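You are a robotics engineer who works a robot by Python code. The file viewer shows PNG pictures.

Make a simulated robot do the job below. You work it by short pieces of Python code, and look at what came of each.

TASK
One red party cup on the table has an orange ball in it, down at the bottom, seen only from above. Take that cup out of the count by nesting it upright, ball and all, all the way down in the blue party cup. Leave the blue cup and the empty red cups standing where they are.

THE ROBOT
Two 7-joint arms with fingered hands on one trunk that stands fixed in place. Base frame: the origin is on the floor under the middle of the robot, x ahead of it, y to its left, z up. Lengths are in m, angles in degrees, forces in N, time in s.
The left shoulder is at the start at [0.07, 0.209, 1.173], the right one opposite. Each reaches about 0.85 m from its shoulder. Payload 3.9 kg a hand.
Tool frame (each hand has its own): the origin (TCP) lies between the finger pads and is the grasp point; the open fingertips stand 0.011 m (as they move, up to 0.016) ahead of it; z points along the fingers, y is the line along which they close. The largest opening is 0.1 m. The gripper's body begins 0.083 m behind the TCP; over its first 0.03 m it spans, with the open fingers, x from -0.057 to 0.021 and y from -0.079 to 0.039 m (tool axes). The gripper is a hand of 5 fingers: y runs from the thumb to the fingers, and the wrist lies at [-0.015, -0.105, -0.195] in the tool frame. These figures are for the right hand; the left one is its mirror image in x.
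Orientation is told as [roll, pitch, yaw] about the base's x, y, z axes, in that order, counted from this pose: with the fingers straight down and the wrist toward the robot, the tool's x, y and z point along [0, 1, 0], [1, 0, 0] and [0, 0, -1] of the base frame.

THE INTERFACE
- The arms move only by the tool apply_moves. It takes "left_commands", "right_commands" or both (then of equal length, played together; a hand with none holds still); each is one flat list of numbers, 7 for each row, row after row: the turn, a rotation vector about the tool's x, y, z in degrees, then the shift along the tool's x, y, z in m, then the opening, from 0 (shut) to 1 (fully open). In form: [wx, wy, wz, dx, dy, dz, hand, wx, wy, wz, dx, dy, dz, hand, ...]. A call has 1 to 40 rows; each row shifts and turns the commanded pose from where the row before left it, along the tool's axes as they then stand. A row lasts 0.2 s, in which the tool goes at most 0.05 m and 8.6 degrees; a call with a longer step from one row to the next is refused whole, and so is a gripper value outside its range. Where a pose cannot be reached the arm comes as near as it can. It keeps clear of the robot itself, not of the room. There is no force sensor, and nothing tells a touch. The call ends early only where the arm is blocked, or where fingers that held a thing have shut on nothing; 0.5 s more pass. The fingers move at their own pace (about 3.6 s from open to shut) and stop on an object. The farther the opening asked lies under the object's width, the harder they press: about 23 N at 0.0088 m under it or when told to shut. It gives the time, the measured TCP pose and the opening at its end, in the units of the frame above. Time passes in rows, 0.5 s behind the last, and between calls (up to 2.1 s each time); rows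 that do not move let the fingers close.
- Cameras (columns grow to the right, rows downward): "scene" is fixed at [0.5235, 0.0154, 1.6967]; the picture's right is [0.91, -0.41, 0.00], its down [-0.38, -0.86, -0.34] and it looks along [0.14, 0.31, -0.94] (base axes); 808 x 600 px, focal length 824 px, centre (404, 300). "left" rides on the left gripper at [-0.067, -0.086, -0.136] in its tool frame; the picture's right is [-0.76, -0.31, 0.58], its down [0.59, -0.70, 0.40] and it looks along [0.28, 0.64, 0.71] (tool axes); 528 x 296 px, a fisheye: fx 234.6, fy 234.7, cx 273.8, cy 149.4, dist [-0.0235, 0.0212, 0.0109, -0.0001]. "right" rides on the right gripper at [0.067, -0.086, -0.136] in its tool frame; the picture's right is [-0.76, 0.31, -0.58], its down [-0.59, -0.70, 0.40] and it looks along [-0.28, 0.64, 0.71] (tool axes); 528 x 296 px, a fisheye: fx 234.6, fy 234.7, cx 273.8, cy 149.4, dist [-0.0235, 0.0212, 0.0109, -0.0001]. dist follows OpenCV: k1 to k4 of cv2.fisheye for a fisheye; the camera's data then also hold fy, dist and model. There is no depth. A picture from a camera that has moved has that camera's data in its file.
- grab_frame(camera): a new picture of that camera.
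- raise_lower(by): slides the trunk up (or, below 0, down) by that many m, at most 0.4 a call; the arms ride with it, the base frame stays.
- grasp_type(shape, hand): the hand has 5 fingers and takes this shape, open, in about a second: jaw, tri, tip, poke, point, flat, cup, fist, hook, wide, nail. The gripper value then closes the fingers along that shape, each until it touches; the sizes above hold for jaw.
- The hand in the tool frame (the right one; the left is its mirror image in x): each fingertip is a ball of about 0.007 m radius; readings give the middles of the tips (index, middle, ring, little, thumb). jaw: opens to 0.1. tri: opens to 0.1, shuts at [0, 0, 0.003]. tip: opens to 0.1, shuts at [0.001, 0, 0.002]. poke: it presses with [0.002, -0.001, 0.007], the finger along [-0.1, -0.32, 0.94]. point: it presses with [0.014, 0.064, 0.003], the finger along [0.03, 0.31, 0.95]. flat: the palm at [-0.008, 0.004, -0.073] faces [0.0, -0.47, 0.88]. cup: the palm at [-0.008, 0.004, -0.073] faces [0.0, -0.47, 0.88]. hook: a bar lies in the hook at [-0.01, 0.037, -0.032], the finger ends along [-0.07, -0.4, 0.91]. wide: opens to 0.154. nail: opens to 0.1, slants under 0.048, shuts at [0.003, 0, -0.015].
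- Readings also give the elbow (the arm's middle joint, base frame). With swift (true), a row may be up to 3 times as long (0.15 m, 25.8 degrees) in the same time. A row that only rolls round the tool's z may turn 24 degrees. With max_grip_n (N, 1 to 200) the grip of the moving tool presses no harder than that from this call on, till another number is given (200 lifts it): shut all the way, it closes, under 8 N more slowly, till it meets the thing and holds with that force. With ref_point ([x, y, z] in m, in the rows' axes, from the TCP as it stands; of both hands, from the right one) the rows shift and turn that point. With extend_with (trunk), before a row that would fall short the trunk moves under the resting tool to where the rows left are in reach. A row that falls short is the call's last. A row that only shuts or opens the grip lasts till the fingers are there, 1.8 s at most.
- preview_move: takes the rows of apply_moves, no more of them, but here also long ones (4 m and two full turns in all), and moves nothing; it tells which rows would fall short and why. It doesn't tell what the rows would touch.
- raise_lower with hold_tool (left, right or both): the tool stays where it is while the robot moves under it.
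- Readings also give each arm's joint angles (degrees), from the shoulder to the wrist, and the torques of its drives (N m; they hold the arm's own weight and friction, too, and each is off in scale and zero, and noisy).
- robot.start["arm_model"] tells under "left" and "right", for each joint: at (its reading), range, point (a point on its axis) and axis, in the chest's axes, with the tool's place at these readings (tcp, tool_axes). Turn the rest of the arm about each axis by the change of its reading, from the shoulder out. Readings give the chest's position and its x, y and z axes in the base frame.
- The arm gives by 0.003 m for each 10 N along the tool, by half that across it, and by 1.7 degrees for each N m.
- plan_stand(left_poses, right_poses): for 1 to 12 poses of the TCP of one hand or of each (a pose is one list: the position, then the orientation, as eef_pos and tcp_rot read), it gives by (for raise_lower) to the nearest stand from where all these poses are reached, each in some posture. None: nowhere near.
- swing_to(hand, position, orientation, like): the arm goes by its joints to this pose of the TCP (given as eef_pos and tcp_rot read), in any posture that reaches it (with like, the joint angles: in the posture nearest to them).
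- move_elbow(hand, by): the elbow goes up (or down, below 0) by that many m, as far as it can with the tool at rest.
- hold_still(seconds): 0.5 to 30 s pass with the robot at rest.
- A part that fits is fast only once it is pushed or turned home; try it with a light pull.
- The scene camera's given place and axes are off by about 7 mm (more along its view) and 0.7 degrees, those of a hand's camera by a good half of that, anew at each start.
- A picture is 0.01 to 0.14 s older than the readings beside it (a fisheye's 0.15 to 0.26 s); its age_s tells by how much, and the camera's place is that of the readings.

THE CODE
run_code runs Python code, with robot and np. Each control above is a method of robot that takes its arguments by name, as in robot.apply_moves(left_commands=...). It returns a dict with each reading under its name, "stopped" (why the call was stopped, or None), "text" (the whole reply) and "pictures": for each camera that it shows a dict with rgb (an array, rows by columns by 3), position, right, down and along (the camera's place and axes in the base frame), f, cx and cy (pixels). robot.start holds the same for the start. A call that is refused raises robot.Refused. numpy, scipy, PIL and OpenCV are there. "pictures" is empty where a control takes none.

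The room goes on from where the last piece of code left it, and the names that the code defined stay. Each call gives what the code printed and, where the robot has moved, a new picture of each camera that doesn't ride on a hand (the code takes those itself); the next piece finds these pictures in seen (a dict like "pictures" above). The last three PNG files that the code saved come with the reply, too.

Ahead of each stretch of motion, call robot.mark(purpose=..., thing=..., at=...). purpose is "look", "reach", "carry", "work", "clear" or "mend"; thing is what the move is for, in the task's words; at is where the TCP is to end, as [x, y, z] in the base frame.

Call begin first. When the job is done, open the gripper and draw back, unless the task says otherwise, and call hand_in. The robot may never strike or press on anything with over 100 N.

Request:
begin()

```text
The code runs in /workdir/runs/start0.
t: 0.0
left_eef_pos: [0.4605, 0.3835, 1.0525]
left_tcp_rot: [0.0, -0.1, 19.8]
left_opening: 0.0999
left_shape: jaw
left_fingertips: [[-0.0059, 0.0543, 0.0008], [0.0112, 0.0573, 0.0035], [0.0281, 0.0587, 0.0003], [0.0431, 0.0534, -0.0211], [0.0, -0.0579, 0.0033]]
left_joint angles: [160.5, -18.8, -39.1, 127.5, -109.3, 35.1, 98.6]
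left_joint torques: [10.32, -1.67, -3.63, -6.4, 0.21, 0.0, -0.01]
left_elbow: [0.1842, 0.1357, 1.426]
right_eef_pos: [0.6056, -0.0004, 1.1549]
right_tcp_rot: [0.0, 0.0, 20.0]
right_opening: 0.0999
right_shape: jaw
right_fingertips: [[0.006, 0.0543, 0.0], [-0.0107, 0.0566, 0.0041], [-0.0287, 0.0572, 0.0001], [-0.0431, 0.0535, -0.0208], [-0.0008, -0.0578, 0.0033]]
right_joint angles: [159.0, -10.7, 15.3, 85.0, 18.2, -40.7, 5.3]
right_joint torques: [19.31, 2.64, -1.02, -4.53, 0.0, 0.61, 0.06]
right_elbow: [0.2005, -0.1454, 1.4266]
trunk travel left (down, up): [-0.815, 0.025]
chest position: [-0.0007, 0.0008, 1.1726]
chest axes: [[1.0, 0.0, 0.0], [0.0, 1.0, 0.0], [0.0, 0.0, 1.0]]
at 0 s; pictures: scene
```

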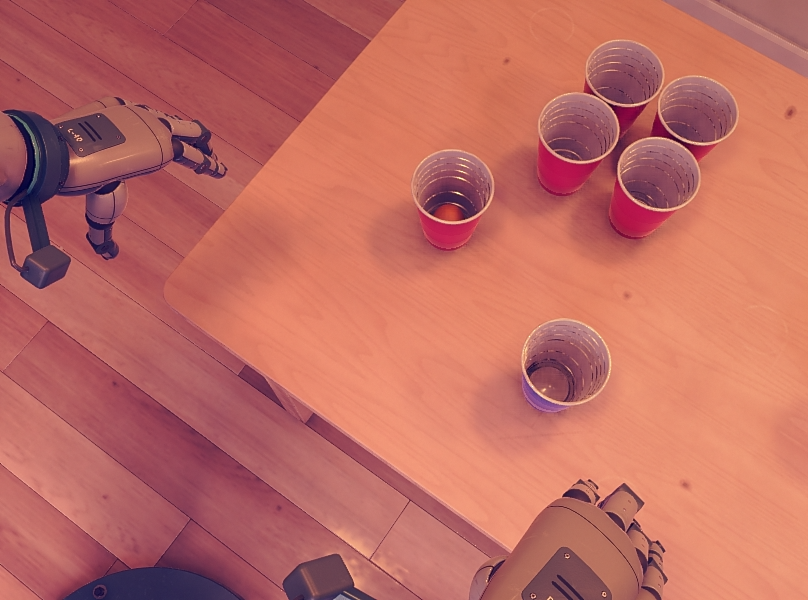

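```python
from PIL import Image
import cv2
print(robot.start.keys())
S=robot.start['pictures']['scene']
print({k:v for k,v in S.items() if k!='rgb'})
im=Image.fromarray(S['rgb'])
im.crop((390,20,770,430)).resize((1140,1230),Image.LANCZOS).save('a.png')
for c in ['left','right']:
    r=robot.grab_frame(camera=c)
    P=r['pictures'][c]
    print({k:v for k,v in P.items() if k!='rgb'})
    Image.fromarray(P['rgb']).resize((1056,592),Image.LANCZOS).save(c+'.png')
    globals()['P0'+c]=P
print(robot.start['arm_model'])
```

```text
dict_keys(['stopped', 'text', 't', 'left_eef_pos', 'left_tcp_rot', 'left_opening', 'left_shape', 'left_fingertips', 'left_joint angles', 'left_joint torques', 'left_elbow', 'right_eef_pos', 'right_tcp_rot', 'right_opening', 'right_shape', 'right_fingertips', 'right_joint angles', 'right_joint torques', 'right_elbow', 'trunk travel left (down, up)', 'chest position', 'chest axes', 'pictures', 'arm_model'])
{'position': array([0.5235, 0.0154, 1.6967]), 'right': array([ 0.9137, -0.4063,  0.    ]), 'down': array([-0.3824, -0.86  , -0.3379]), 'along': array([ 0.1373,  0.3088, -0.9412]), 'f': 824.2, 'cx': 404.0, 'cy': 300.0, 'age_s': 0.07}
{'position': array([0.4003, 0.2919, 1.1862]), 'right': array([-0.0314, -0.8157, -0.5776]), 'down': array([-0.86  ,  0.3164, -0.4002]), 'along': array([ 0.5092,  0.4843, -0.7115]), 'f': 234.6, 'cx': 273.8, 'cy': 149.4, 'fy': 234.7, 'dist': array([-0.0235,  0.0212,  0.0109, -0.0001]), 'model': 'fisheye', 'age_s': 0.191}
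{'position': array([0.5044, 0.0331, 1.2906]), 'right': array([ 0.5456, -0.6072,  0.5775]), 'down': array([-0.4611, -0.793 , -0.398 ]), 'along': array([ 0.6997, -0.0492, -0.7127]), 'f': 234.6, 'cx': 273.8, 'cy': 149.4, 'fy': 234.7, 'dist': array([-0.0235,  0.0212,  0.0109, -0.0001]), 'model': 'fisheye', 'age_s': 0.244}
{'left': {'at': [160.45, -18.78, -39.09, 127.51, -109.34, 35.06, 98.59], 'range': [[-66.0, 170.0], [-23.0, 147.0], [-147.0, 147.0], [2.0, 144.0], [-164.0, 164.0], [-164.0, 164.0], [-172.0, 172.0]], 'point': [[0.07, 0.1395, 0.0], [0.07, 0.2087, 0.0], [0.0974, 0.1809, 0.0771], [0.185, 0.1337, 0.255], [0.2544, 0.2091, 0.2104], [0.3555, 0.3625, 0.0735], [0.3867, 0.3737, 0.0297]], 'axis': [[0.0, -1.0, 0.0], [-0.9424, 0.0, 0.3346], [-0.3168, 0.3219, -0.8922], [-0.5106, 0.7348, 0.4464], [-0.4412, -0.6696, 0.5975], [-0.9701, -0.2125, -0.1174], [-0.5673, -0.2047, 0.7977]], 'slides': [False, False, False, False, False, False, False], 'tcp': [0.4598, 0.3842, -0.1212], 'tool_axes': [[-0.3393, 0.9407, 0.0001], [0.9407, 0.3393, 0.0016], [0.0014, 0.0006, -1.0]]}, 'right': {'at': [159.01, -10.73, 15.29, 85.0, 18.2, -40.68, 5.33], 'range': [[-66.0, 170.0], [-23.0, 147.0], [-147.0, 147.0], [2.0, 144.0], [-164.0, 164.0], [-164.0, 164.0], [-172.0, 172.0]], 'point': [[0.07, -0.1395, 0.0], [0.07, -0.2088, 0.0], [0.1004, -0.1927, 0.0793], [0.1976, -0.1474, 0.2527], [0.3038, -0.113, 0.2474], [0.5124, -0.0502, 0.1765], [0.5435, -0.0389, 0.1326]], 'axis': [[0.0, -1.0, 0.0], [0.9337, 0.0, -0.3581], [0.3519, 0.1861, 0.9174], [-0.3104, 0.9478, -0.0732], [0.9104, 0.2743, -0.3098], [0.6368, -0.6865, -0.3511], [0.566, 0.2048, -0.7985]], 'slides': [False, False, False, False, False, False, False], 'tcp': [0.6062, -0.0003, -0.0184], 'tool_axes': [[-0.3402, 0.9404, 0.0001], [0.9404, 0.3402,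 0.0002], [0.0001, 0.0001, -1.0]]}}
at 0 s; pictures: a.png, left.png, right.png
```

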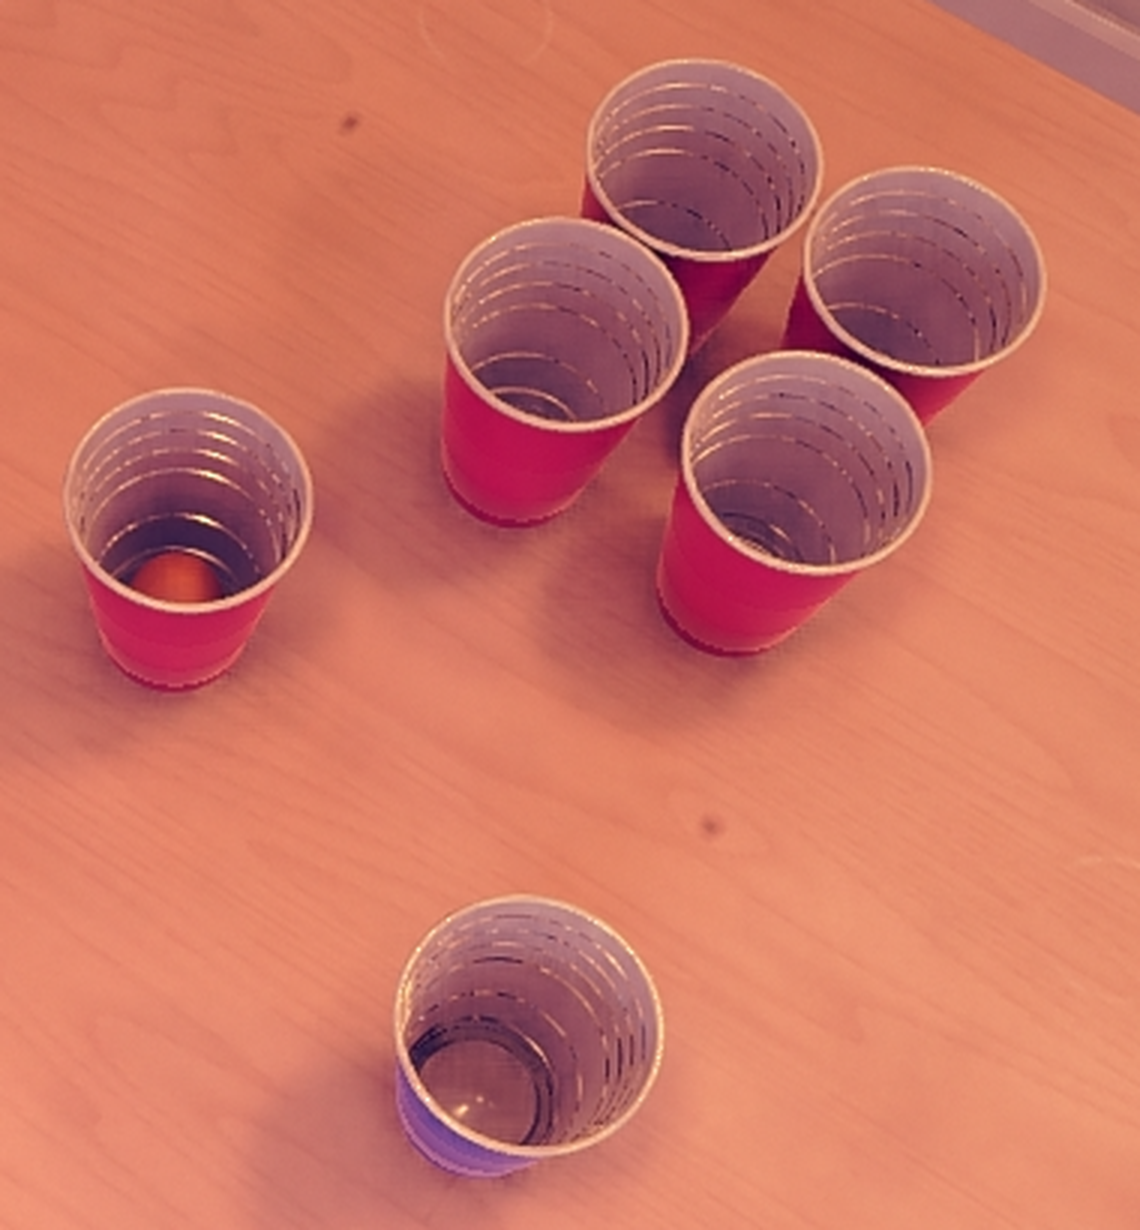

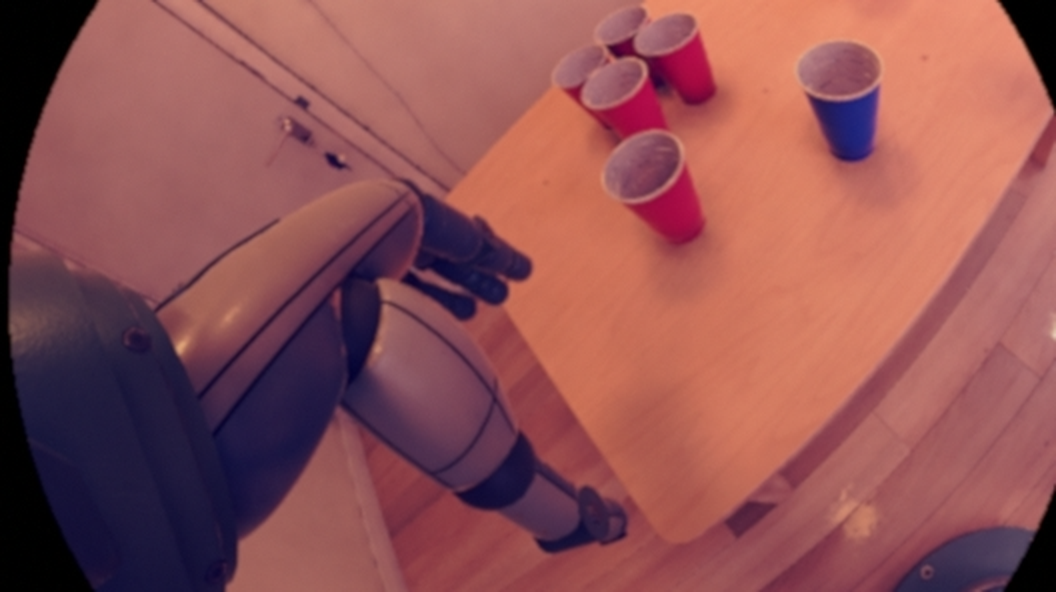

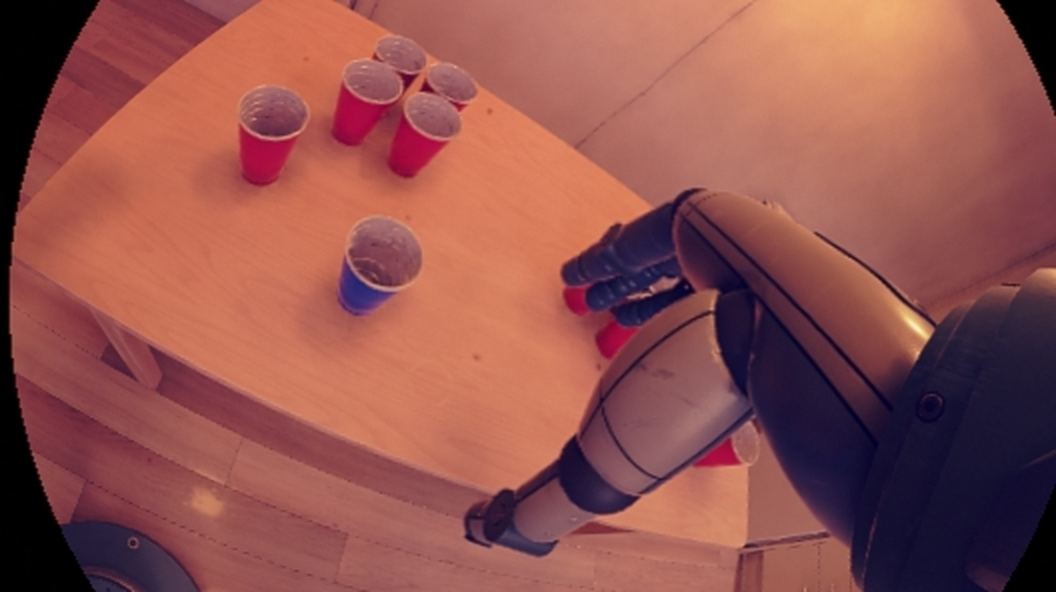

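```python
def ray(P,u,v):
    if P.get('model')=='fisheye':
        K=np.array([[P['f'],0,P['cx']],[0,P['fy'],P['cy']],[0,0,1.]])
        x,y=cv2.fisheye.undistortPoints(np.array([[[u,v]]],float),K,np.array(P['dist'],float))[0,0]
    else:
        x=(u-P['cx'])/P['f'];y=(v-P['cy'])/P['f']
    d=P['right']*x+P['down']*y+P['along']
    return d/np.linalg.norm(d)
def proj(P,X):
    X=np.atleast_2d(X)-P['position']
    c=np.stack([X@P['right'],X@P['down'],X@P['along']],1)
    if P.get('model')=='fisheye':
        r=np.hypot(c[:,0],c[:,1]);th=np.arctan2(r,c[:,2]);k=P['dist']
        td=th*(1+k[0]*th**2+k[1]*th**4+k[2]*th**6+k[3]*th**8)
        return np.stack([P['cx']+P['f']*td*c[:,0]/r,P['cy']+P['fy']*td*c[:,1]/r],1)
    return np.stack([P['cx']+P['f']*c[:,0]/c[:,2],P['cy']+P['f']*c[:,1]/c[:,2]],1)
def tri(obs):
    A=np.zeros((3,3));b=np.zeros(3)
    for P,u,v in obs:
        d=ray(P,u,v);M=np.eye(3)-np.outer(d,d);A+=M;b+=M@P['position']
    X=np.linalg.solve(A,b)
    return X,[np.round(proj(P,X)[0]-[u,v],1) for P,u,v in obs]
def onz(P,u,v,z):
    d=ray(P,u,v);return P['position']+d*(z-P['position'][2])/d[2]
print(tri([(S,453,186.5),(P0left,322,83),(P0right,137,55.5)]))
print(tri([(S,566.5,362),(P0left,420,35),(P0right,191.5,127)]))
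print('knot',tri([(S,626.5,295.5),(P0left,382.5,45),(P0right,204,108.5)]))
print('knot',tri([(S,685.5,484.5),(P0left,462.5,28.5),(P0right,238,178)]))
im.crop((400,135,510,265)).resize((880,1040),Image.BICUBIC).save('a.png')
im.crop((510,305,620,425)).resize((880,960),Image.BICUBIC).save('b.png')
```

```text
(array([0.75468246, 0.39391806, 0.85301252]), [array([1.2, 0.8]), array([-1.1, -0.5]), array([-0.8,  0.6])])
(array([0.77561868, 0.15868253, 0.84916581]), [array([-0.6,  0.8]), array([-0.8, -0.3]), array([0.1, 0.4])])
knot (array([0.91766905, 0.22380724, 0.73787136]), [array([-0.1, -0.3]), array([-0.1, -0.1]), array([-0.1,  0.3])])
knot (array([ 0.86715125, -0.00439214,  0.73491633]), [array([-1. , -1.1]), array([-0.7, -0.4]), array([0.2, 1.1])])
at 0 s; pictures: a.png, b.png
```

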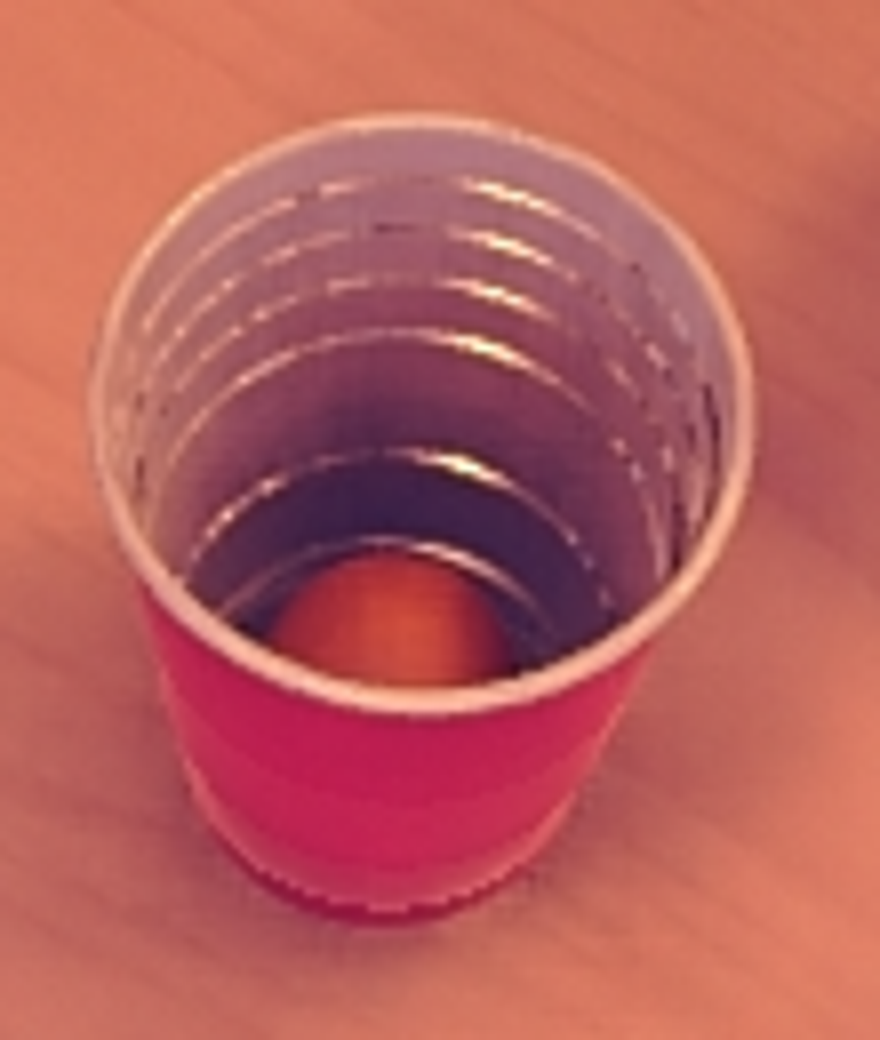

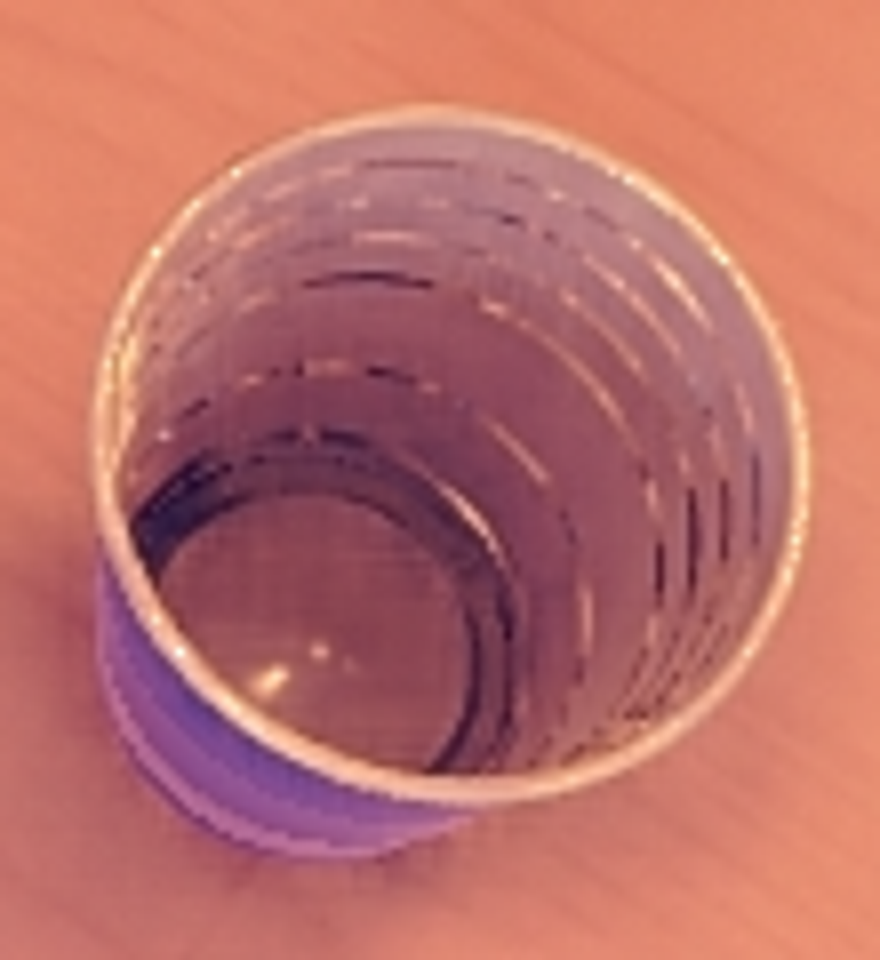

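```python
from scipy.ndimage import map_coordinates, gaussian_filter
from scipy.optimize import least_squares
from scipy.spatial.transform import Rotation as Rot
from PIL import ImageDraw
def circ(c,r,n=72):
    a=np.linspace(0,2*np.pi,n,endpoint=False)
    return np.array(c)+r*np.stack([np.cos(a),np.sin(a),0*a],1)
def rimpts(P,c,r,w=3.0,n=72):
    g=P['rgb'][...,1].astype(float)*0.7+P['rgb'][...,2].astype(float)*0.3
    g=gaussian_filter(g,0.5)
    uv=proj(P,circ(c,r,n));t=np.roll(uv,-1,0)-np.roll(uv,1,0);nn=np.stack([t[:,1],-t[:,0]],1);nn/=np.linalg.norm(nn,axis=1)[:,None]
    s=np.arange(-w,w+.01,.1);out=[]
    for p,q in zip(uv,nn):
        def f(ss):
            pts=p+ss[:,None]*q
            return map_coordinates(g,[pts[:,1],pts[:,0]],order=3,mode='nearest',prefilter=False)
        v=f(s);rid=np.minimum(v-f(s-2),v-f(s+2))
        i=np.argmax(rid)
        if rid[i]>3 and 0<i<len(s)-1: out.append(p+s[i]*q)
    return np.array(out)
def fitc(P,pts,z):
    X=np.array([onz(P,u,v,z) for u,v in pts])
    r=least_squares(lambda p:np.hypot(X[:,0]-p[0],X[:,1]-p[1])-p[2],[X[:,0].mean(),X[:,1].mean(),.045],loss='soft_l1',f_scale=.0005)
    return r.x,np.median(abs(r.fun))
def findrim(P,c,r=.045):
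    c=np.array(c,float)
    for w in (4,3,2):
        pts=rimpts(P,c,r,w);p,e=fitc(P,pts,c[2]);c[:2]=p[:2];r=p[2]
    return pts,p,e
cups={'ball':[.7547,.3939,.851],'blue':[.7756,.1587,.851]}
for i,(u,v) in enumerate([(579,128),(659,174),(625,73),(698,110)]): cups['r%d'%i]=list(onz(S,u,v,.851))
obs={}
for nm,P in [('S',S),('L',P0left),('R',P0right)]:
    I=Image.fromarray(P['rgb']);k=4;I=I.resize((I.width*k,I.height*k),Image.BICUBIC);D=ImageDraw.Draw(I)
    allp=[]
    for cn,c in cups.items():
        try:
            pts,p,e=findrim(P,c)
        except Exception as ex: print(nm,cn,ex);continue
        obs[nm,cn]=pts;allp.append(pts)
        print(nm,cn,len(pts),p.round(4),round(e,5))
        for u,v in pts: D.ellipse([(u+.5)*k-1,(v+.5)*k-1,(u+.5)*k+1,(v+.5)*k+1],fill=(0,255,0))
    a=np.vstack(allp);I.crop((int(a[:,0].min()*k-40),int(a[:,1].min()*k-20),int(a[:,0].max()*k+40),int(a[:,1].max()*k+120))).save(nm+'.png')
```

```text
S ball 72 [0.7541 0.398  0.0464] 0.0001
S blue 71 [0.7761 0.1603 0.0465] 0.00014
S r0 71 [0.9226 0.4077 0.0464] 0.00011
S r1 72 [0.9787 0.3154 0.0465] 0.00015
S r2 72 [1.01   0.4525 0.0464] 0.00017
S r3 72 [1.0643 0.3711 0.0465] 0.00015
L ball 71 [0.7579 0.3947 0.0456] 0.00079
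L blue 71 [0.7796 0.1569 0.0475] 0.00052
L r0 64 [0.9269 0.403  0.0425] 0.00043
L r1 38 [0.9826 0.3079 0.043 ] 0.00066
L r2 38 [1.0138 0.4502 0.0445] 0.00062
L r3 44 [1.0617 0.3601 0.0527] 0.00144
R ball 68 [0.7579 0.3989 0.0463] 0.00038
R blue 64 [0.7798 0.1606 0.0468] 0.00057
R r0 65 [0.9239 0.4086 0.045 ] 0.00053
R r1 50 [0.9793 0.3151 0.0443] 0.0006
R r2 60 [1.0108 0.4526 0.0458] 0.00196
R r3 56 [1.0648 0.3695 0.0442] 0.00213
at 0 s; pictures: S.png, L.png, R.png
```

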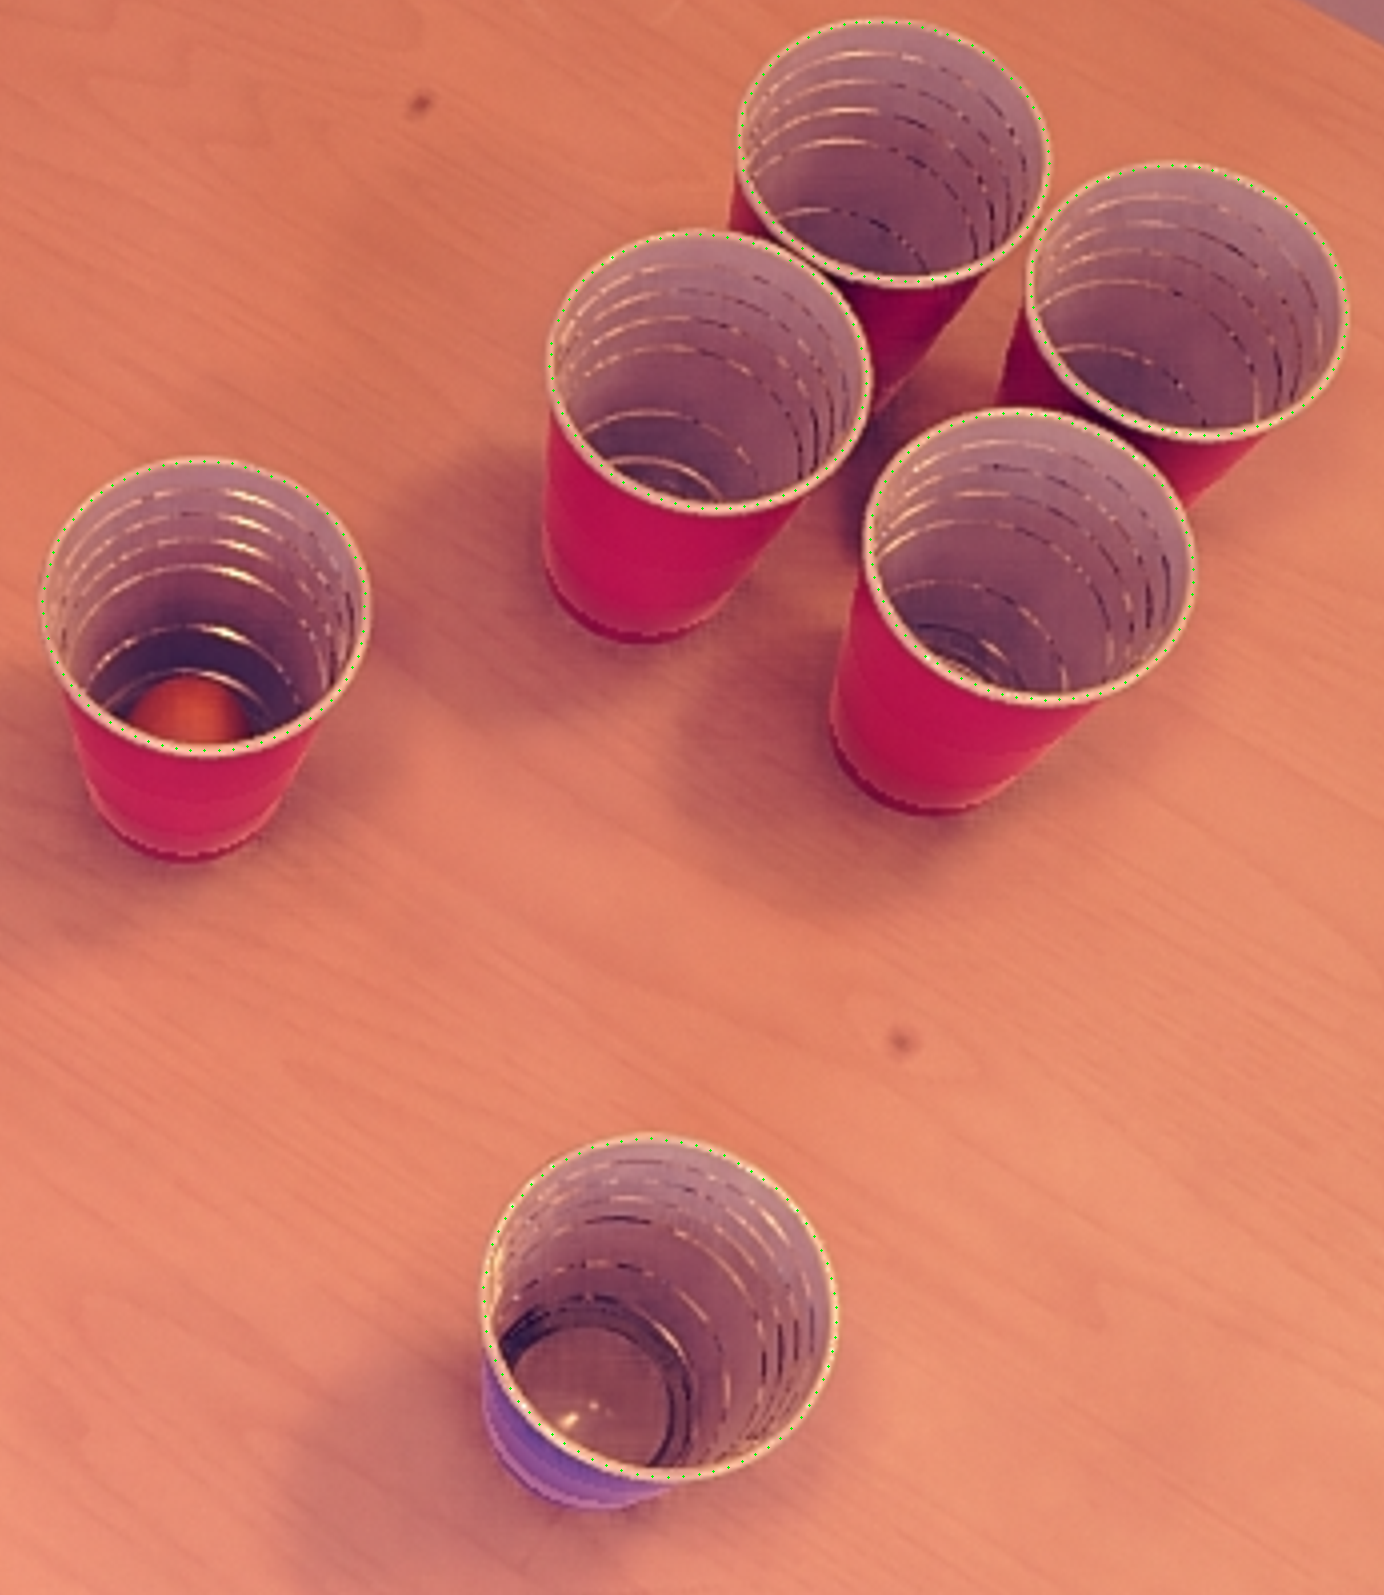

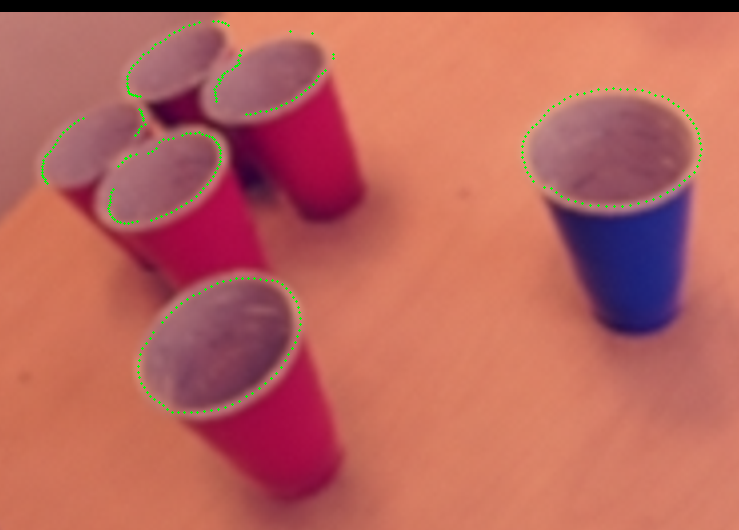

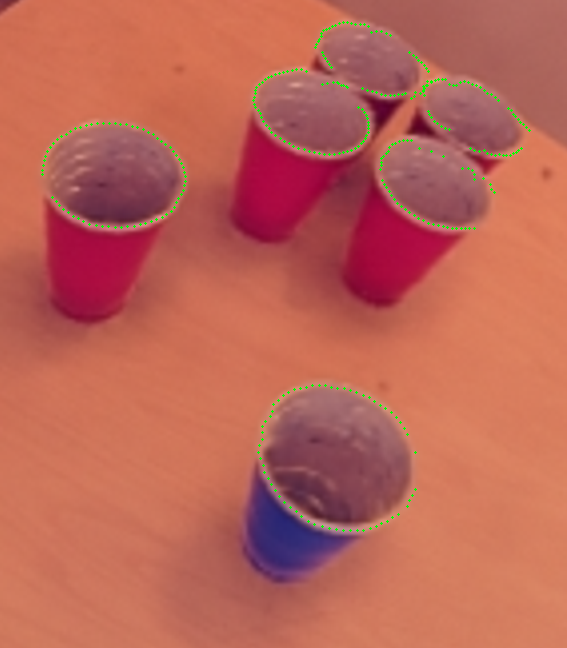

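```python
R0=np.array([[0,1,0],[1,0,0],[0,0,-1.]]).T
def RR(rpy): return Rot.from_euler('xyz',rpy,degrees=True).as_matrix()@R0
def rows_from(p,R,poses):
    out=[]
    for q,Q,g in poses:
        w=Rot.from_matrix(R.T@Q).as_rotvec(degrees=True);d=R.T@(np.array(q)-p)
        out+=list(map(float,w))+list(map(float,d))+[float(g)];p=np.array(q,float);R=Q
    return out
p0=np.array(robot.start['left_eef_pos']);Rs=RR(robot.start['left_tcp_rot'])
for y1,y2 in [(20,0),(10,-10),(0,0),(0,-20),(-10,-10),(-20,-20),(-15,-35)]:
    poses=[([.755,.396,.92],RR([0,0,y1]),1),([.755,.396,.85],RR([0,0,y1]),1),([.755,.396,1.0],RR([0,0,y1]),1),([.777,.159,1.0],RR([0,0,y2]),1),([.777,.159,.855],RR([0,0,y2]),1)]
    r=robot.preview_move(left_commands=rows_from(p0,Rs,poses))
    print(y1,y2,r['text'])
print(r.keys())
```

```text
20 0 every row is in reach
left fingertips at the last pose, as now bent (base frame): [[0.831, 0.154, 0.854], [0.833, 0.171, 0.85], [0.834, 0.188, 0.854], [0.83, 0.203, 0.875], [0.718, 0.16, 0.851]]
10 -10 every row is in reach
left fingertips at the last pose, as now bent (base frame): [[0.83, 0.144, 0.854], [0.834, 0.161, 0.85], [0.838, 0.177, 0.854], [0.837, 0.193, 0.875], [0.719, 0.17, 0.851]]
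0 0 every row is in reach
left fingertips at the last pose, as now bent (base frame): [[0.831, 0.154, 0.854], [0.833, 0.171, 0.85], [0.834, 0.188, 0.854], [0.83, 0.203, 0.875], [0.718, 0.16, 0.851]]
0 -20 every row is in reach
left fingertips at the last pose, as now bent (base frame): [[0.826, 0.135, 0.854], [0.834, 0.151, 0.85], [0.841, 0.166, 0.854], [0.842, 0.182, 0.875], [0.722, 0.18, 0.851]]
-10 -10 left hand would fall short: row 2 (row 2: the arm is stretched; short by 0.047 m and 0.0 degrees; another posture of the arm reaches the last pose; with extend_with the robot looks for a place from which the rows are in reach)
left fingertips at the last pose, as now bent (base frame): [[0.83, 0.144, 0.854], [0.834, 0.161, 0.85], [0.838, 0.177, 0.854], [0.837, 0.193, 0.875], [0.719, 0.17, 0.851]]
-20 -20 left hand would fall short: row 1, 2, 3 (row 1: the arm is stretched; short by 0.011 m and 1.0 degrees; another posture of the arm reaches the last pose; with extend_with the robot looks for a place from which the rows are in reach)
left fingertips at the last pose, as now bent (base frame): [[0.826, 0.135, 0.854], [0.834, 0.151, 0.85], [0.84, 0.166, 0.854], [0.842, 0.182, 0.875], [0.722, 0.18, 0.851]]
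-15 -35 left hand would fall short: row 1, 2, 3, 4, 5 (row 1: the arm is stretched; short by 0.005 m and 0.0 degrees; the last pose is in reach with the trunk moved by -0.1 m; with extend_with the robot looks for a place from which the rows are in reach)
left fingertips at the last pose, as now bent (base frame): [[0.818, 0.123, 0.854], [0.829, 0.136, 0.85], [0.84, 0.15, 0.854], [0.845, 0.164, 0.875], [0.729, 0.193, 0.851]]
dict_keys(['stopped', 'text', 'left hand would fall short', 'left fingertips at the last pose, as now bent (base frame)', 'pictures'])
at 0 s; pictures: scene
```

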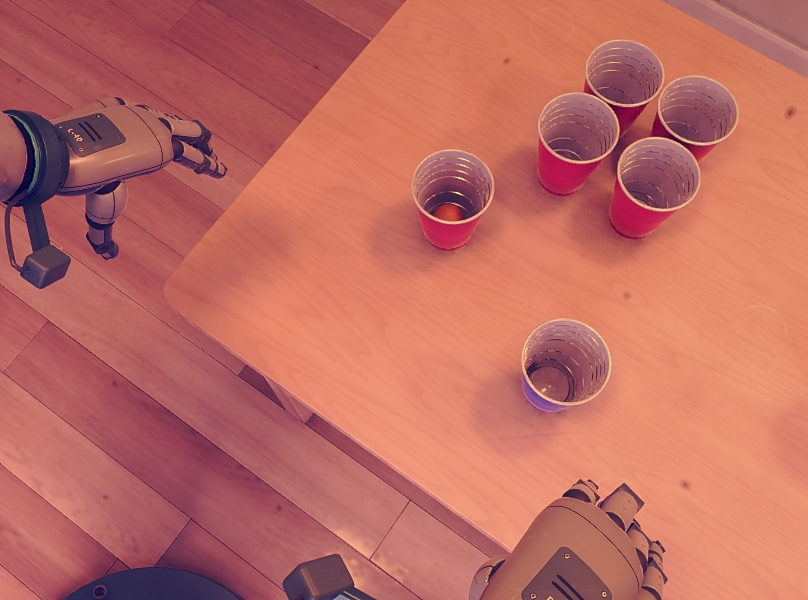

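```python
for y1,y2 in [(20,0),(15,-5),(15,-10)]:
  for dx in (0.01,0.02,0.035):
    poses=[([.755+dx,.392,.92],RR([0,0,y1]),1),([.755+dx,.392,.84],RR([0,0,y1]),1),([.755+dx,.392,1.0],RR([0,0,y1]),1),([.777+dx,.155,1.0],RR([0,0,y2]),1),([.777+dx,.155,.845],RR([0,0,y2]),1)]
    r=robot.preview_move(left_commands=rows_from(p0,Rs,poses))
    print(y1,y2,dx,r['text'].split('\n')[0])
print(robot.plan_stand(left_poses=[[.755,.392,.845,0,0,15],[.777,.155,.85,0,0,-10],[.777,.155,1.0,0,0,-10]])['text'])
im.crop((0,80,260,300)).resize((1040,880),Image.BICUBIC).save('a.png')
```

```text
20 0 0.01 every row is in reach
20 0 0.02 left hand would fall short: row 2, 5 (row 2: the arm is stretched; short by 0.041 m and 0.0 degrees; the last pose is in reach with the trunk moved by -0.05 m; with extend_with the robot looks for a place from which the rows are in reach)
20 0 0.035 left hand would fall short: row 1, 2, 3, 4, 5 (row 1: the arm is stretched; short by 0.012 m and 0.0 degrees; no clear posture reaches the last pose from here; with extend_with the robot looks for a place from which the rows are in reach)
15 -5 0.01 every row is in reach
15 -5 0.02 left hand would fall short: row 2, 3, 5 (row 2: the arm is stretched; short by 0.048 m and 0.0 degrees; the last pose is in reach with the trunk moved by -0.05 m; with extend_with the robot looks for a place from which the rows are in reach)
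15 -5 0.035 left hand would fall short: row 1, 2, 3, 4, 5 (row 1: the arm is stretched; short by 0.014 m and 0.0 degrees; no clear posture reaches the last pose from here; with extend_with the robot looks for a place from which the rows are in reach)
15 -10 0.01 every row is in reach
15 -10 0.02 left hand would fall short: row 2, 3, 5 (row 2: the arm is stretched; short by 0.048 m and 0.0 degrees; the last pose is in reach with the trunk moved by -0.1 m; with extend_with the robot looks for a place from which the rows are in reach)
15 -10 0.035 left hand would fall short: row 1, 2, 3, 4, 5 (row 1: the arm is stretched; short by 0.014 m and 0.0 degrees; no clear posture reaches the last pose from here; with extend_with the robot looks for a place from which the rows are in reach)
by: None
at 0 s; pictures: scene, a.png
```

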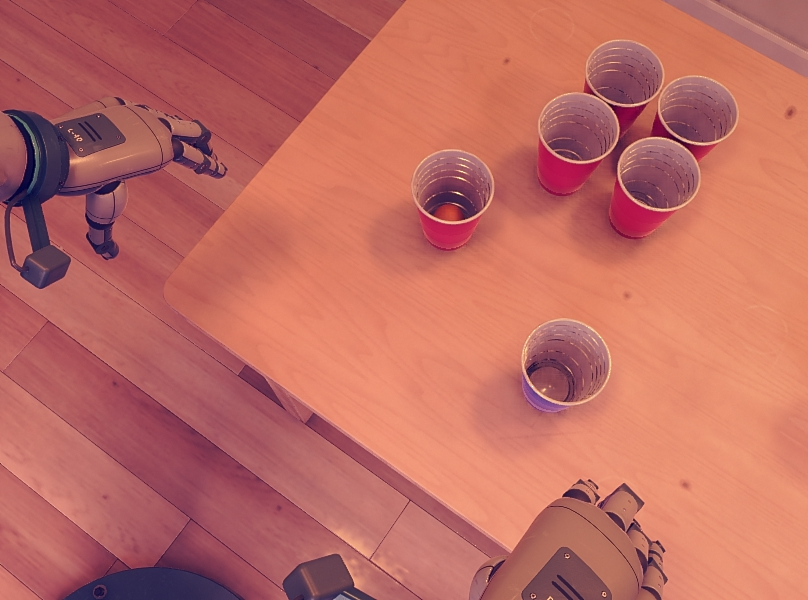

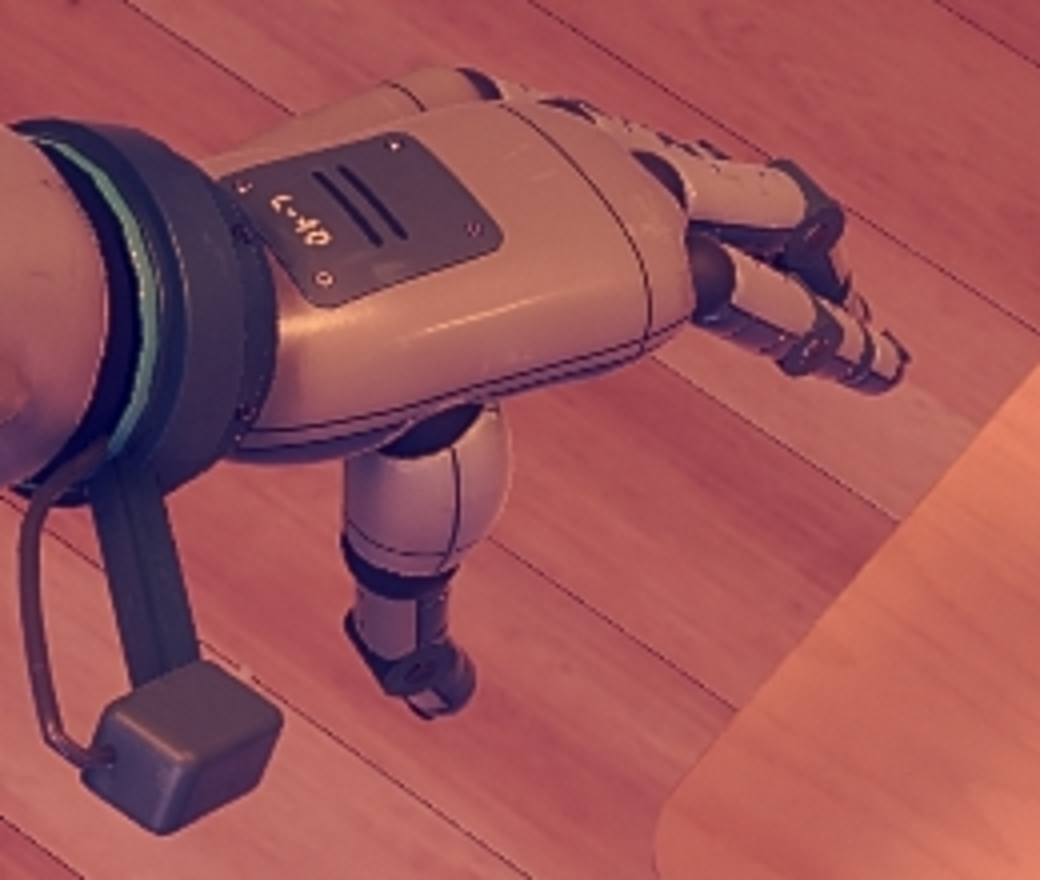

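```python
from scipy.spatial.transform import Slerp
def bez(ctrl,t):
    c=[np.array(x,float) for x in ctrl]
    while len(c)>1: c=[a*(1-t)+b*t for a,b in zip(c[:-1],c[1:])]
    return c[0]
def path(ctrl,Ra,Rb,ga,gb,n):
    ts=np.linspace(0,1,400);pts=np.array([bez(ctrl,t) for t in ts]);L=np.r_[0,np.cumsum(np.linalg.norm(np.diff(pts,axis=0),axis=1))]
    sl=Slerp([0,1],Rot.from_matrix([Ra,Rb]));out=[]
    for i in range(1,n+1):
        s=.5-.5*np.cos(np.pi*i/n);t=np.interp(s*L[-1],L,ts)
        out.append((bez(ctrl,t),sl(min(s,1)).as_matrix(),ga+(gb-ga)*s))
    return out
cur={'p':p0.copy(),'R':Rs.copy(),'g':1.0}
def show(r):
    for k in ['stopped','t','left_eef_pos','left_tcp_rot','left_opening','left_fingertips','left_joint angles','left_joint torques','left_elbow','chest position']: print(k,r.get(k))
def go(poses,**kw):
    rows=rows_from(cur['p'],cur['R'],poses)
    pv=robot.preview_move(left_commands=rows)
    if not pv['text'].startswith('every row'):
        print(pv['text']);raise RuntimeError('preview')
    r=robot.apply_moves(left_commands=rows,**kw)
    cur.update(p=np.array(poses[-1][0],float),R=poses[-1][1],g=poses[-1][2]);show(r);return r
def snap(c='left',name=None,k=2):
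    P=robot.grab_frame(camera=c)['pictures'][c]
    I=Image.fromarray(P['rgb']);I.resize((I.width*k,I.height*k),Image.LANCZOS).save(name or c+'.png');return P
Rg=RR([0,0,15]);pre=np.array([.756,.396,.90])-.002*Rg[:,0]
poses=path([p0,[.70,.392,1.02],pre],Rs,Rg,1,.85,14)
print(robot.preview_move(left_commands=rows_from(p0,Rs,poses+path([pre,pre-[0,0,.055]],Rg,Rg,.85,.85,5)))['text'])
robot.mark(purpose='reach',thing='red party cup with the orange ball',at=[float(pre[0]),float(pre[1]),.848])
r=robot.grasp_type(shape='wide',hand='left');show(r);rW=r
PW=robot.grab_frame(camera='left')['pictures']['left'];SW=robot.grab_frame(camera='scene')['pictures']['scene']
r1=go(poses)
P1=snap('left');Q1=snap('right')
```

```text
every row is in reach
left fingertips at the last pose, as now bent (base frame): [[0.811, 0.403, 0.844], [0.808, 0.42, 0.84], [0.805, 0.437, 0.844], [0.797, 0.45, 0.865], [0.7, 0.38, 0.841]]
stopped None
t 0.9
left_eef_pos [0.4604, 0.3835, 1.0525]
left_tcp_rot [0.0, -0.1, 19.8]
left_opening 0.1519
left_fingertips [[-0.0062, 0.0817, -0.0191], [0.0109, 0.082, -0.0136], [0.0274, 0.0813, -0.0155], [0.0463, 0.0732, -0.0378], [0.0008, -0.0851, -0.013]]
left_joint angles [160.5, -18.8, -39.1, 127.5, -109.3, 35.1, 98.6]
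left_joint torques [10.74, -1.28, -3.59, -6.28, 0.29, -0.04, -0.02]
left_elbow [0.1842, 0.1357, 1.426]
chest position [-0.0007, 0.0008, 1.1726]
stopped None
t 4.2
left_eef_pos [0.7551, 0.3957, 0.8998]
left_tcp_rot [0.2, 0.2, 15.0]
left_opening 0.1315
left_fingertips [[-0.006, 0.0684, -0.0097], [0.0108, 0.0722, -0.0068], [0.0267, 0.0731, -0.0108], [0.0439, 0.0675, -0.0324], [-0.0011, -0.0681, -0.0014]]
left_joint angles [96.3, 1.4, -48.5, 37.7, -124.2, 42.5, 144.1]
left_joint torques [22.19, -1.05, -3.76, -5.41, 0.17, -0.52, -0.03]
left_elbow [0.3592, 0.2402, 1.1836]
chest position [-0.0007, 0.0008, 1.1725]
at 4 s; pictures: scene, left.png, right.png
```

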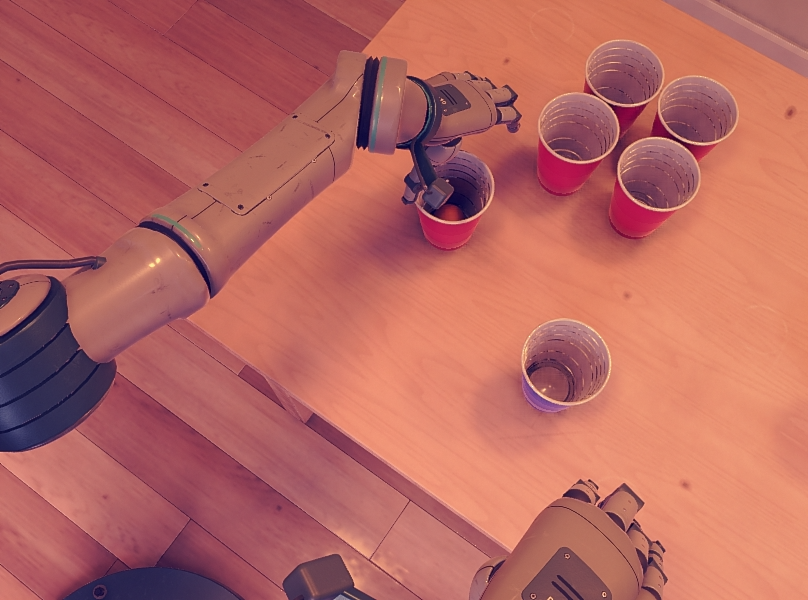

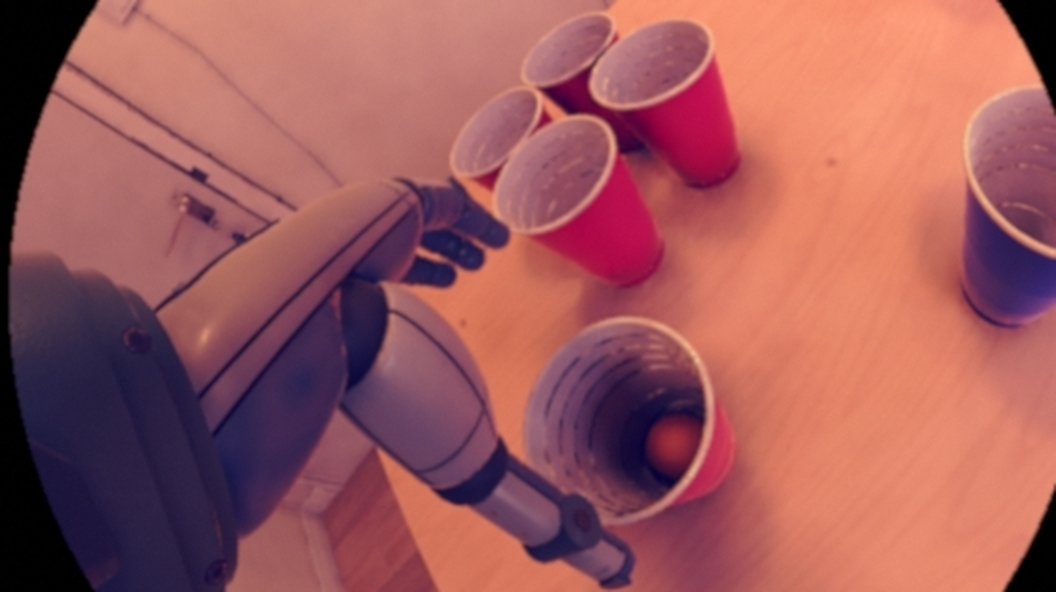

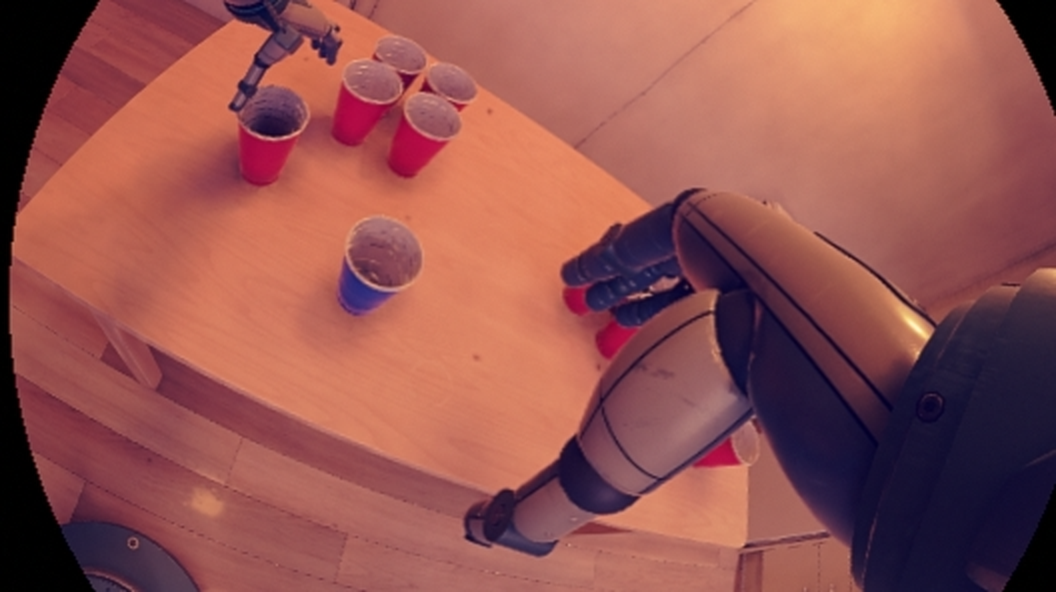

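```python
S1=seen['scene']
def rimpts(P,c,r,w=3.0,n=72,dd=2):
    g=P['rgb'][...,1].astype(float)*0.5+P['rgb'][...,2].astype(float)*0.5
    g=gaussian_filter(g,0.5)
    uv=proj(P,circ(c,r,n));t=np.roll(uv,-1,0)-np.roll(uv,1,0);nn=np.stack([t[:,1],-t[:,0]],1);nn/=np.linalg.norm(nn,axis=1)[:,None]
    s=np.arange(-w,w+.01,.1);out=[]
    for p,q in zip(uv,nn):
        if not(3<p[0]<g.shape[1]-4 and 3<p[1]<g.shape[0]-4): continue
        def f(ss):
            pts=p+ss[:,None]*q
            return map_coordinates(g,[pts[:,1],pts[:,0]],order=3,mode='nearest',prefilter=False)
        v=f(s);rid=np.minimum(v-f(s-dd),v-f(s+dd))
        i=np.argmax(rid)
        if rid[i]>3 and 0<i<len(s)-1: out.append(p+s[i]*q)
    return np.array(out)
I=Image.fromarray(P1['rgb']);k=3;I=I.resize((I.width*k,I.height*k),Image.BICUBIC);D=ImageDraw.Draw(I)
def dots(D,pts,k,col=(0,255,0),r=1):
    for u,v in pts: D.ellipse([(u+.5)*k-r,(v+.5)*k-r,(u+.5)*k+r,(v+.5)*k+r],fill=col)
for cn,c in cups.items():
    pts,p,e=findrim(P1,c);obs['L1',cn]=pts;print(cn,len(pts),p.round(4),e);dots(D,pts,k)
def tipsw(r): return np.array(r['left_eef_pos'])+np.array(r['left_fingertips'])@RR(r['left_tcp_rot']).T
dots(D,proj(P1,tipsw(r1)),k,(0,255,255),3);I.save('a.png')
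for nm,P in [('L',P0left),('R',P0right)]:
    for cn in ['ball','blue','r0','r1']: obs[nm,cn]=findrim(P,cups[cn])[0]
def adj(P,e):
    M=np.stack([P['right'],P['down'],P['along']],1);M2=M@Rot.from_rotvec(e[3:]).as_matrix()
    Q=dict(P);Q.update(position=P['position']+M@e[:3],right=M2[:,0],down=M2[:,1],along=M2[:,2]);return Q
def raysc(P,pts):
    M=np.stack([P['right'],P['down'],P['along']],1)
    return np.array([np.linalg.solve(M,ray(P,u,v)) for u,v in pts])
views={'S':(S,0),'L':(P0left,1),'R':(P0right,2),'L1':(P1,1)}
names=list(cups)
use=[k for k in obs if not(k[0] in('L','R') and k[1] in('r2','r3'))]
rc={k:raysc(views[k[0]][0],obs[k]) for k in use}
def res(x):
    z,r=x[:2];C=x[2:14].reshape(6,2);E=x[14:].reshape(3,6);out=[]
    for k in use:
        P,i=views[k[0]];Q=adj(P,E[i]);d=rc[k]@np.stack([Q['right'],Q['down'],Q['along']],0)
        t=(z-Q['position'][2])/d[:,2];X=Q['position']+d*t[:,None];c=C[names.index(k[1])]
        out.append((np.hypot(X[:,0]-c[0],X[:,1]-c[1])-r)/t*P['f']/1.0)
    out+= [E[0]/np.array([.004,.004,.007,.007,.007,.007]),E[1]/np.array([.0025]*3+[.004]*3),E[2]/np.array([.0025]*3+[.004]*3)]
    return np.concatenate(out)
x0=np.r_[.851,.0464,np.array([cups[n][:2] for n in names]).ravel(),np.zeros(18)]
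ba=least_squares(res,x0,loss='soft_l1',x_scale=.003);X=ba.x;sd=np.sqrt(np.diag(np.linalg.inv(ba.jac.T@ba.jac)))
print(X[:14].round(4),sd[:6].round(4));EE=X[14:].reshape(3,6);print(EE.round(4))
I=Image.fromarray(S1['rgb']);k=6;I=I.resize((I.width*k,I.height*k),Image.BICUBIC);D=ImageDraw.Draw(I)
dots(D,proj(adj(S1,EE[0]),tipsw(r1)),k,(0,255,255),3);I.crop((380*k,60*k,550*k,260*k)).save('b.png')
I=Image.fromarray(Q1['rgb']);k=10;I=I.resize((I.width*k,I.height*k),Image.BICUBIC);D=ImageDraw.Draw(I)
dots(D,proj(adj(Q1,EE[2]),tipsw(r1)),k,(0,255,255),3);I.crop((100*k,0*k,190*k,100*k)).save('c.png')
```

```text
ball 55 [0.7541 0.3961 0.0473] 0.00010206814773143502
blue 32 [0.7755 0.1551 0.0473] 0.00020134165581296715
r0 67 [0.9266 0.4067 0.0467] 0.0003641619726574702
r1 72 [0.984  0.3113 0.0475] 0.0003511473562286295
r2 58 [1.018  0.4527 0.0465] 0.0006548776533029758
r3 70 [1.0736 0.3688 0.047 ] 0.0006331297284542653
[0.8602 0.0458 0.7583 0.3907 0.7797 0.1569 0.9253 0.4011 0.9808 0.3093
 1.0123 0.4454 1.0662 0.365 ] [0.0025 0.0001 0.0028 0.0023 0.0025 0.0021]
[[-0.0007  0.0024  0.0046  0.0033  0.0091 -0.0007]
 [-0.0006 -0.0079 -0.     -0.0025  0.0008 -0.0028]
 [-0.0011  0.0013 -0.0006  0.0044  0.0118  0.0033]]
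at 4 s; pictures: a.png, b.png, c.png
```

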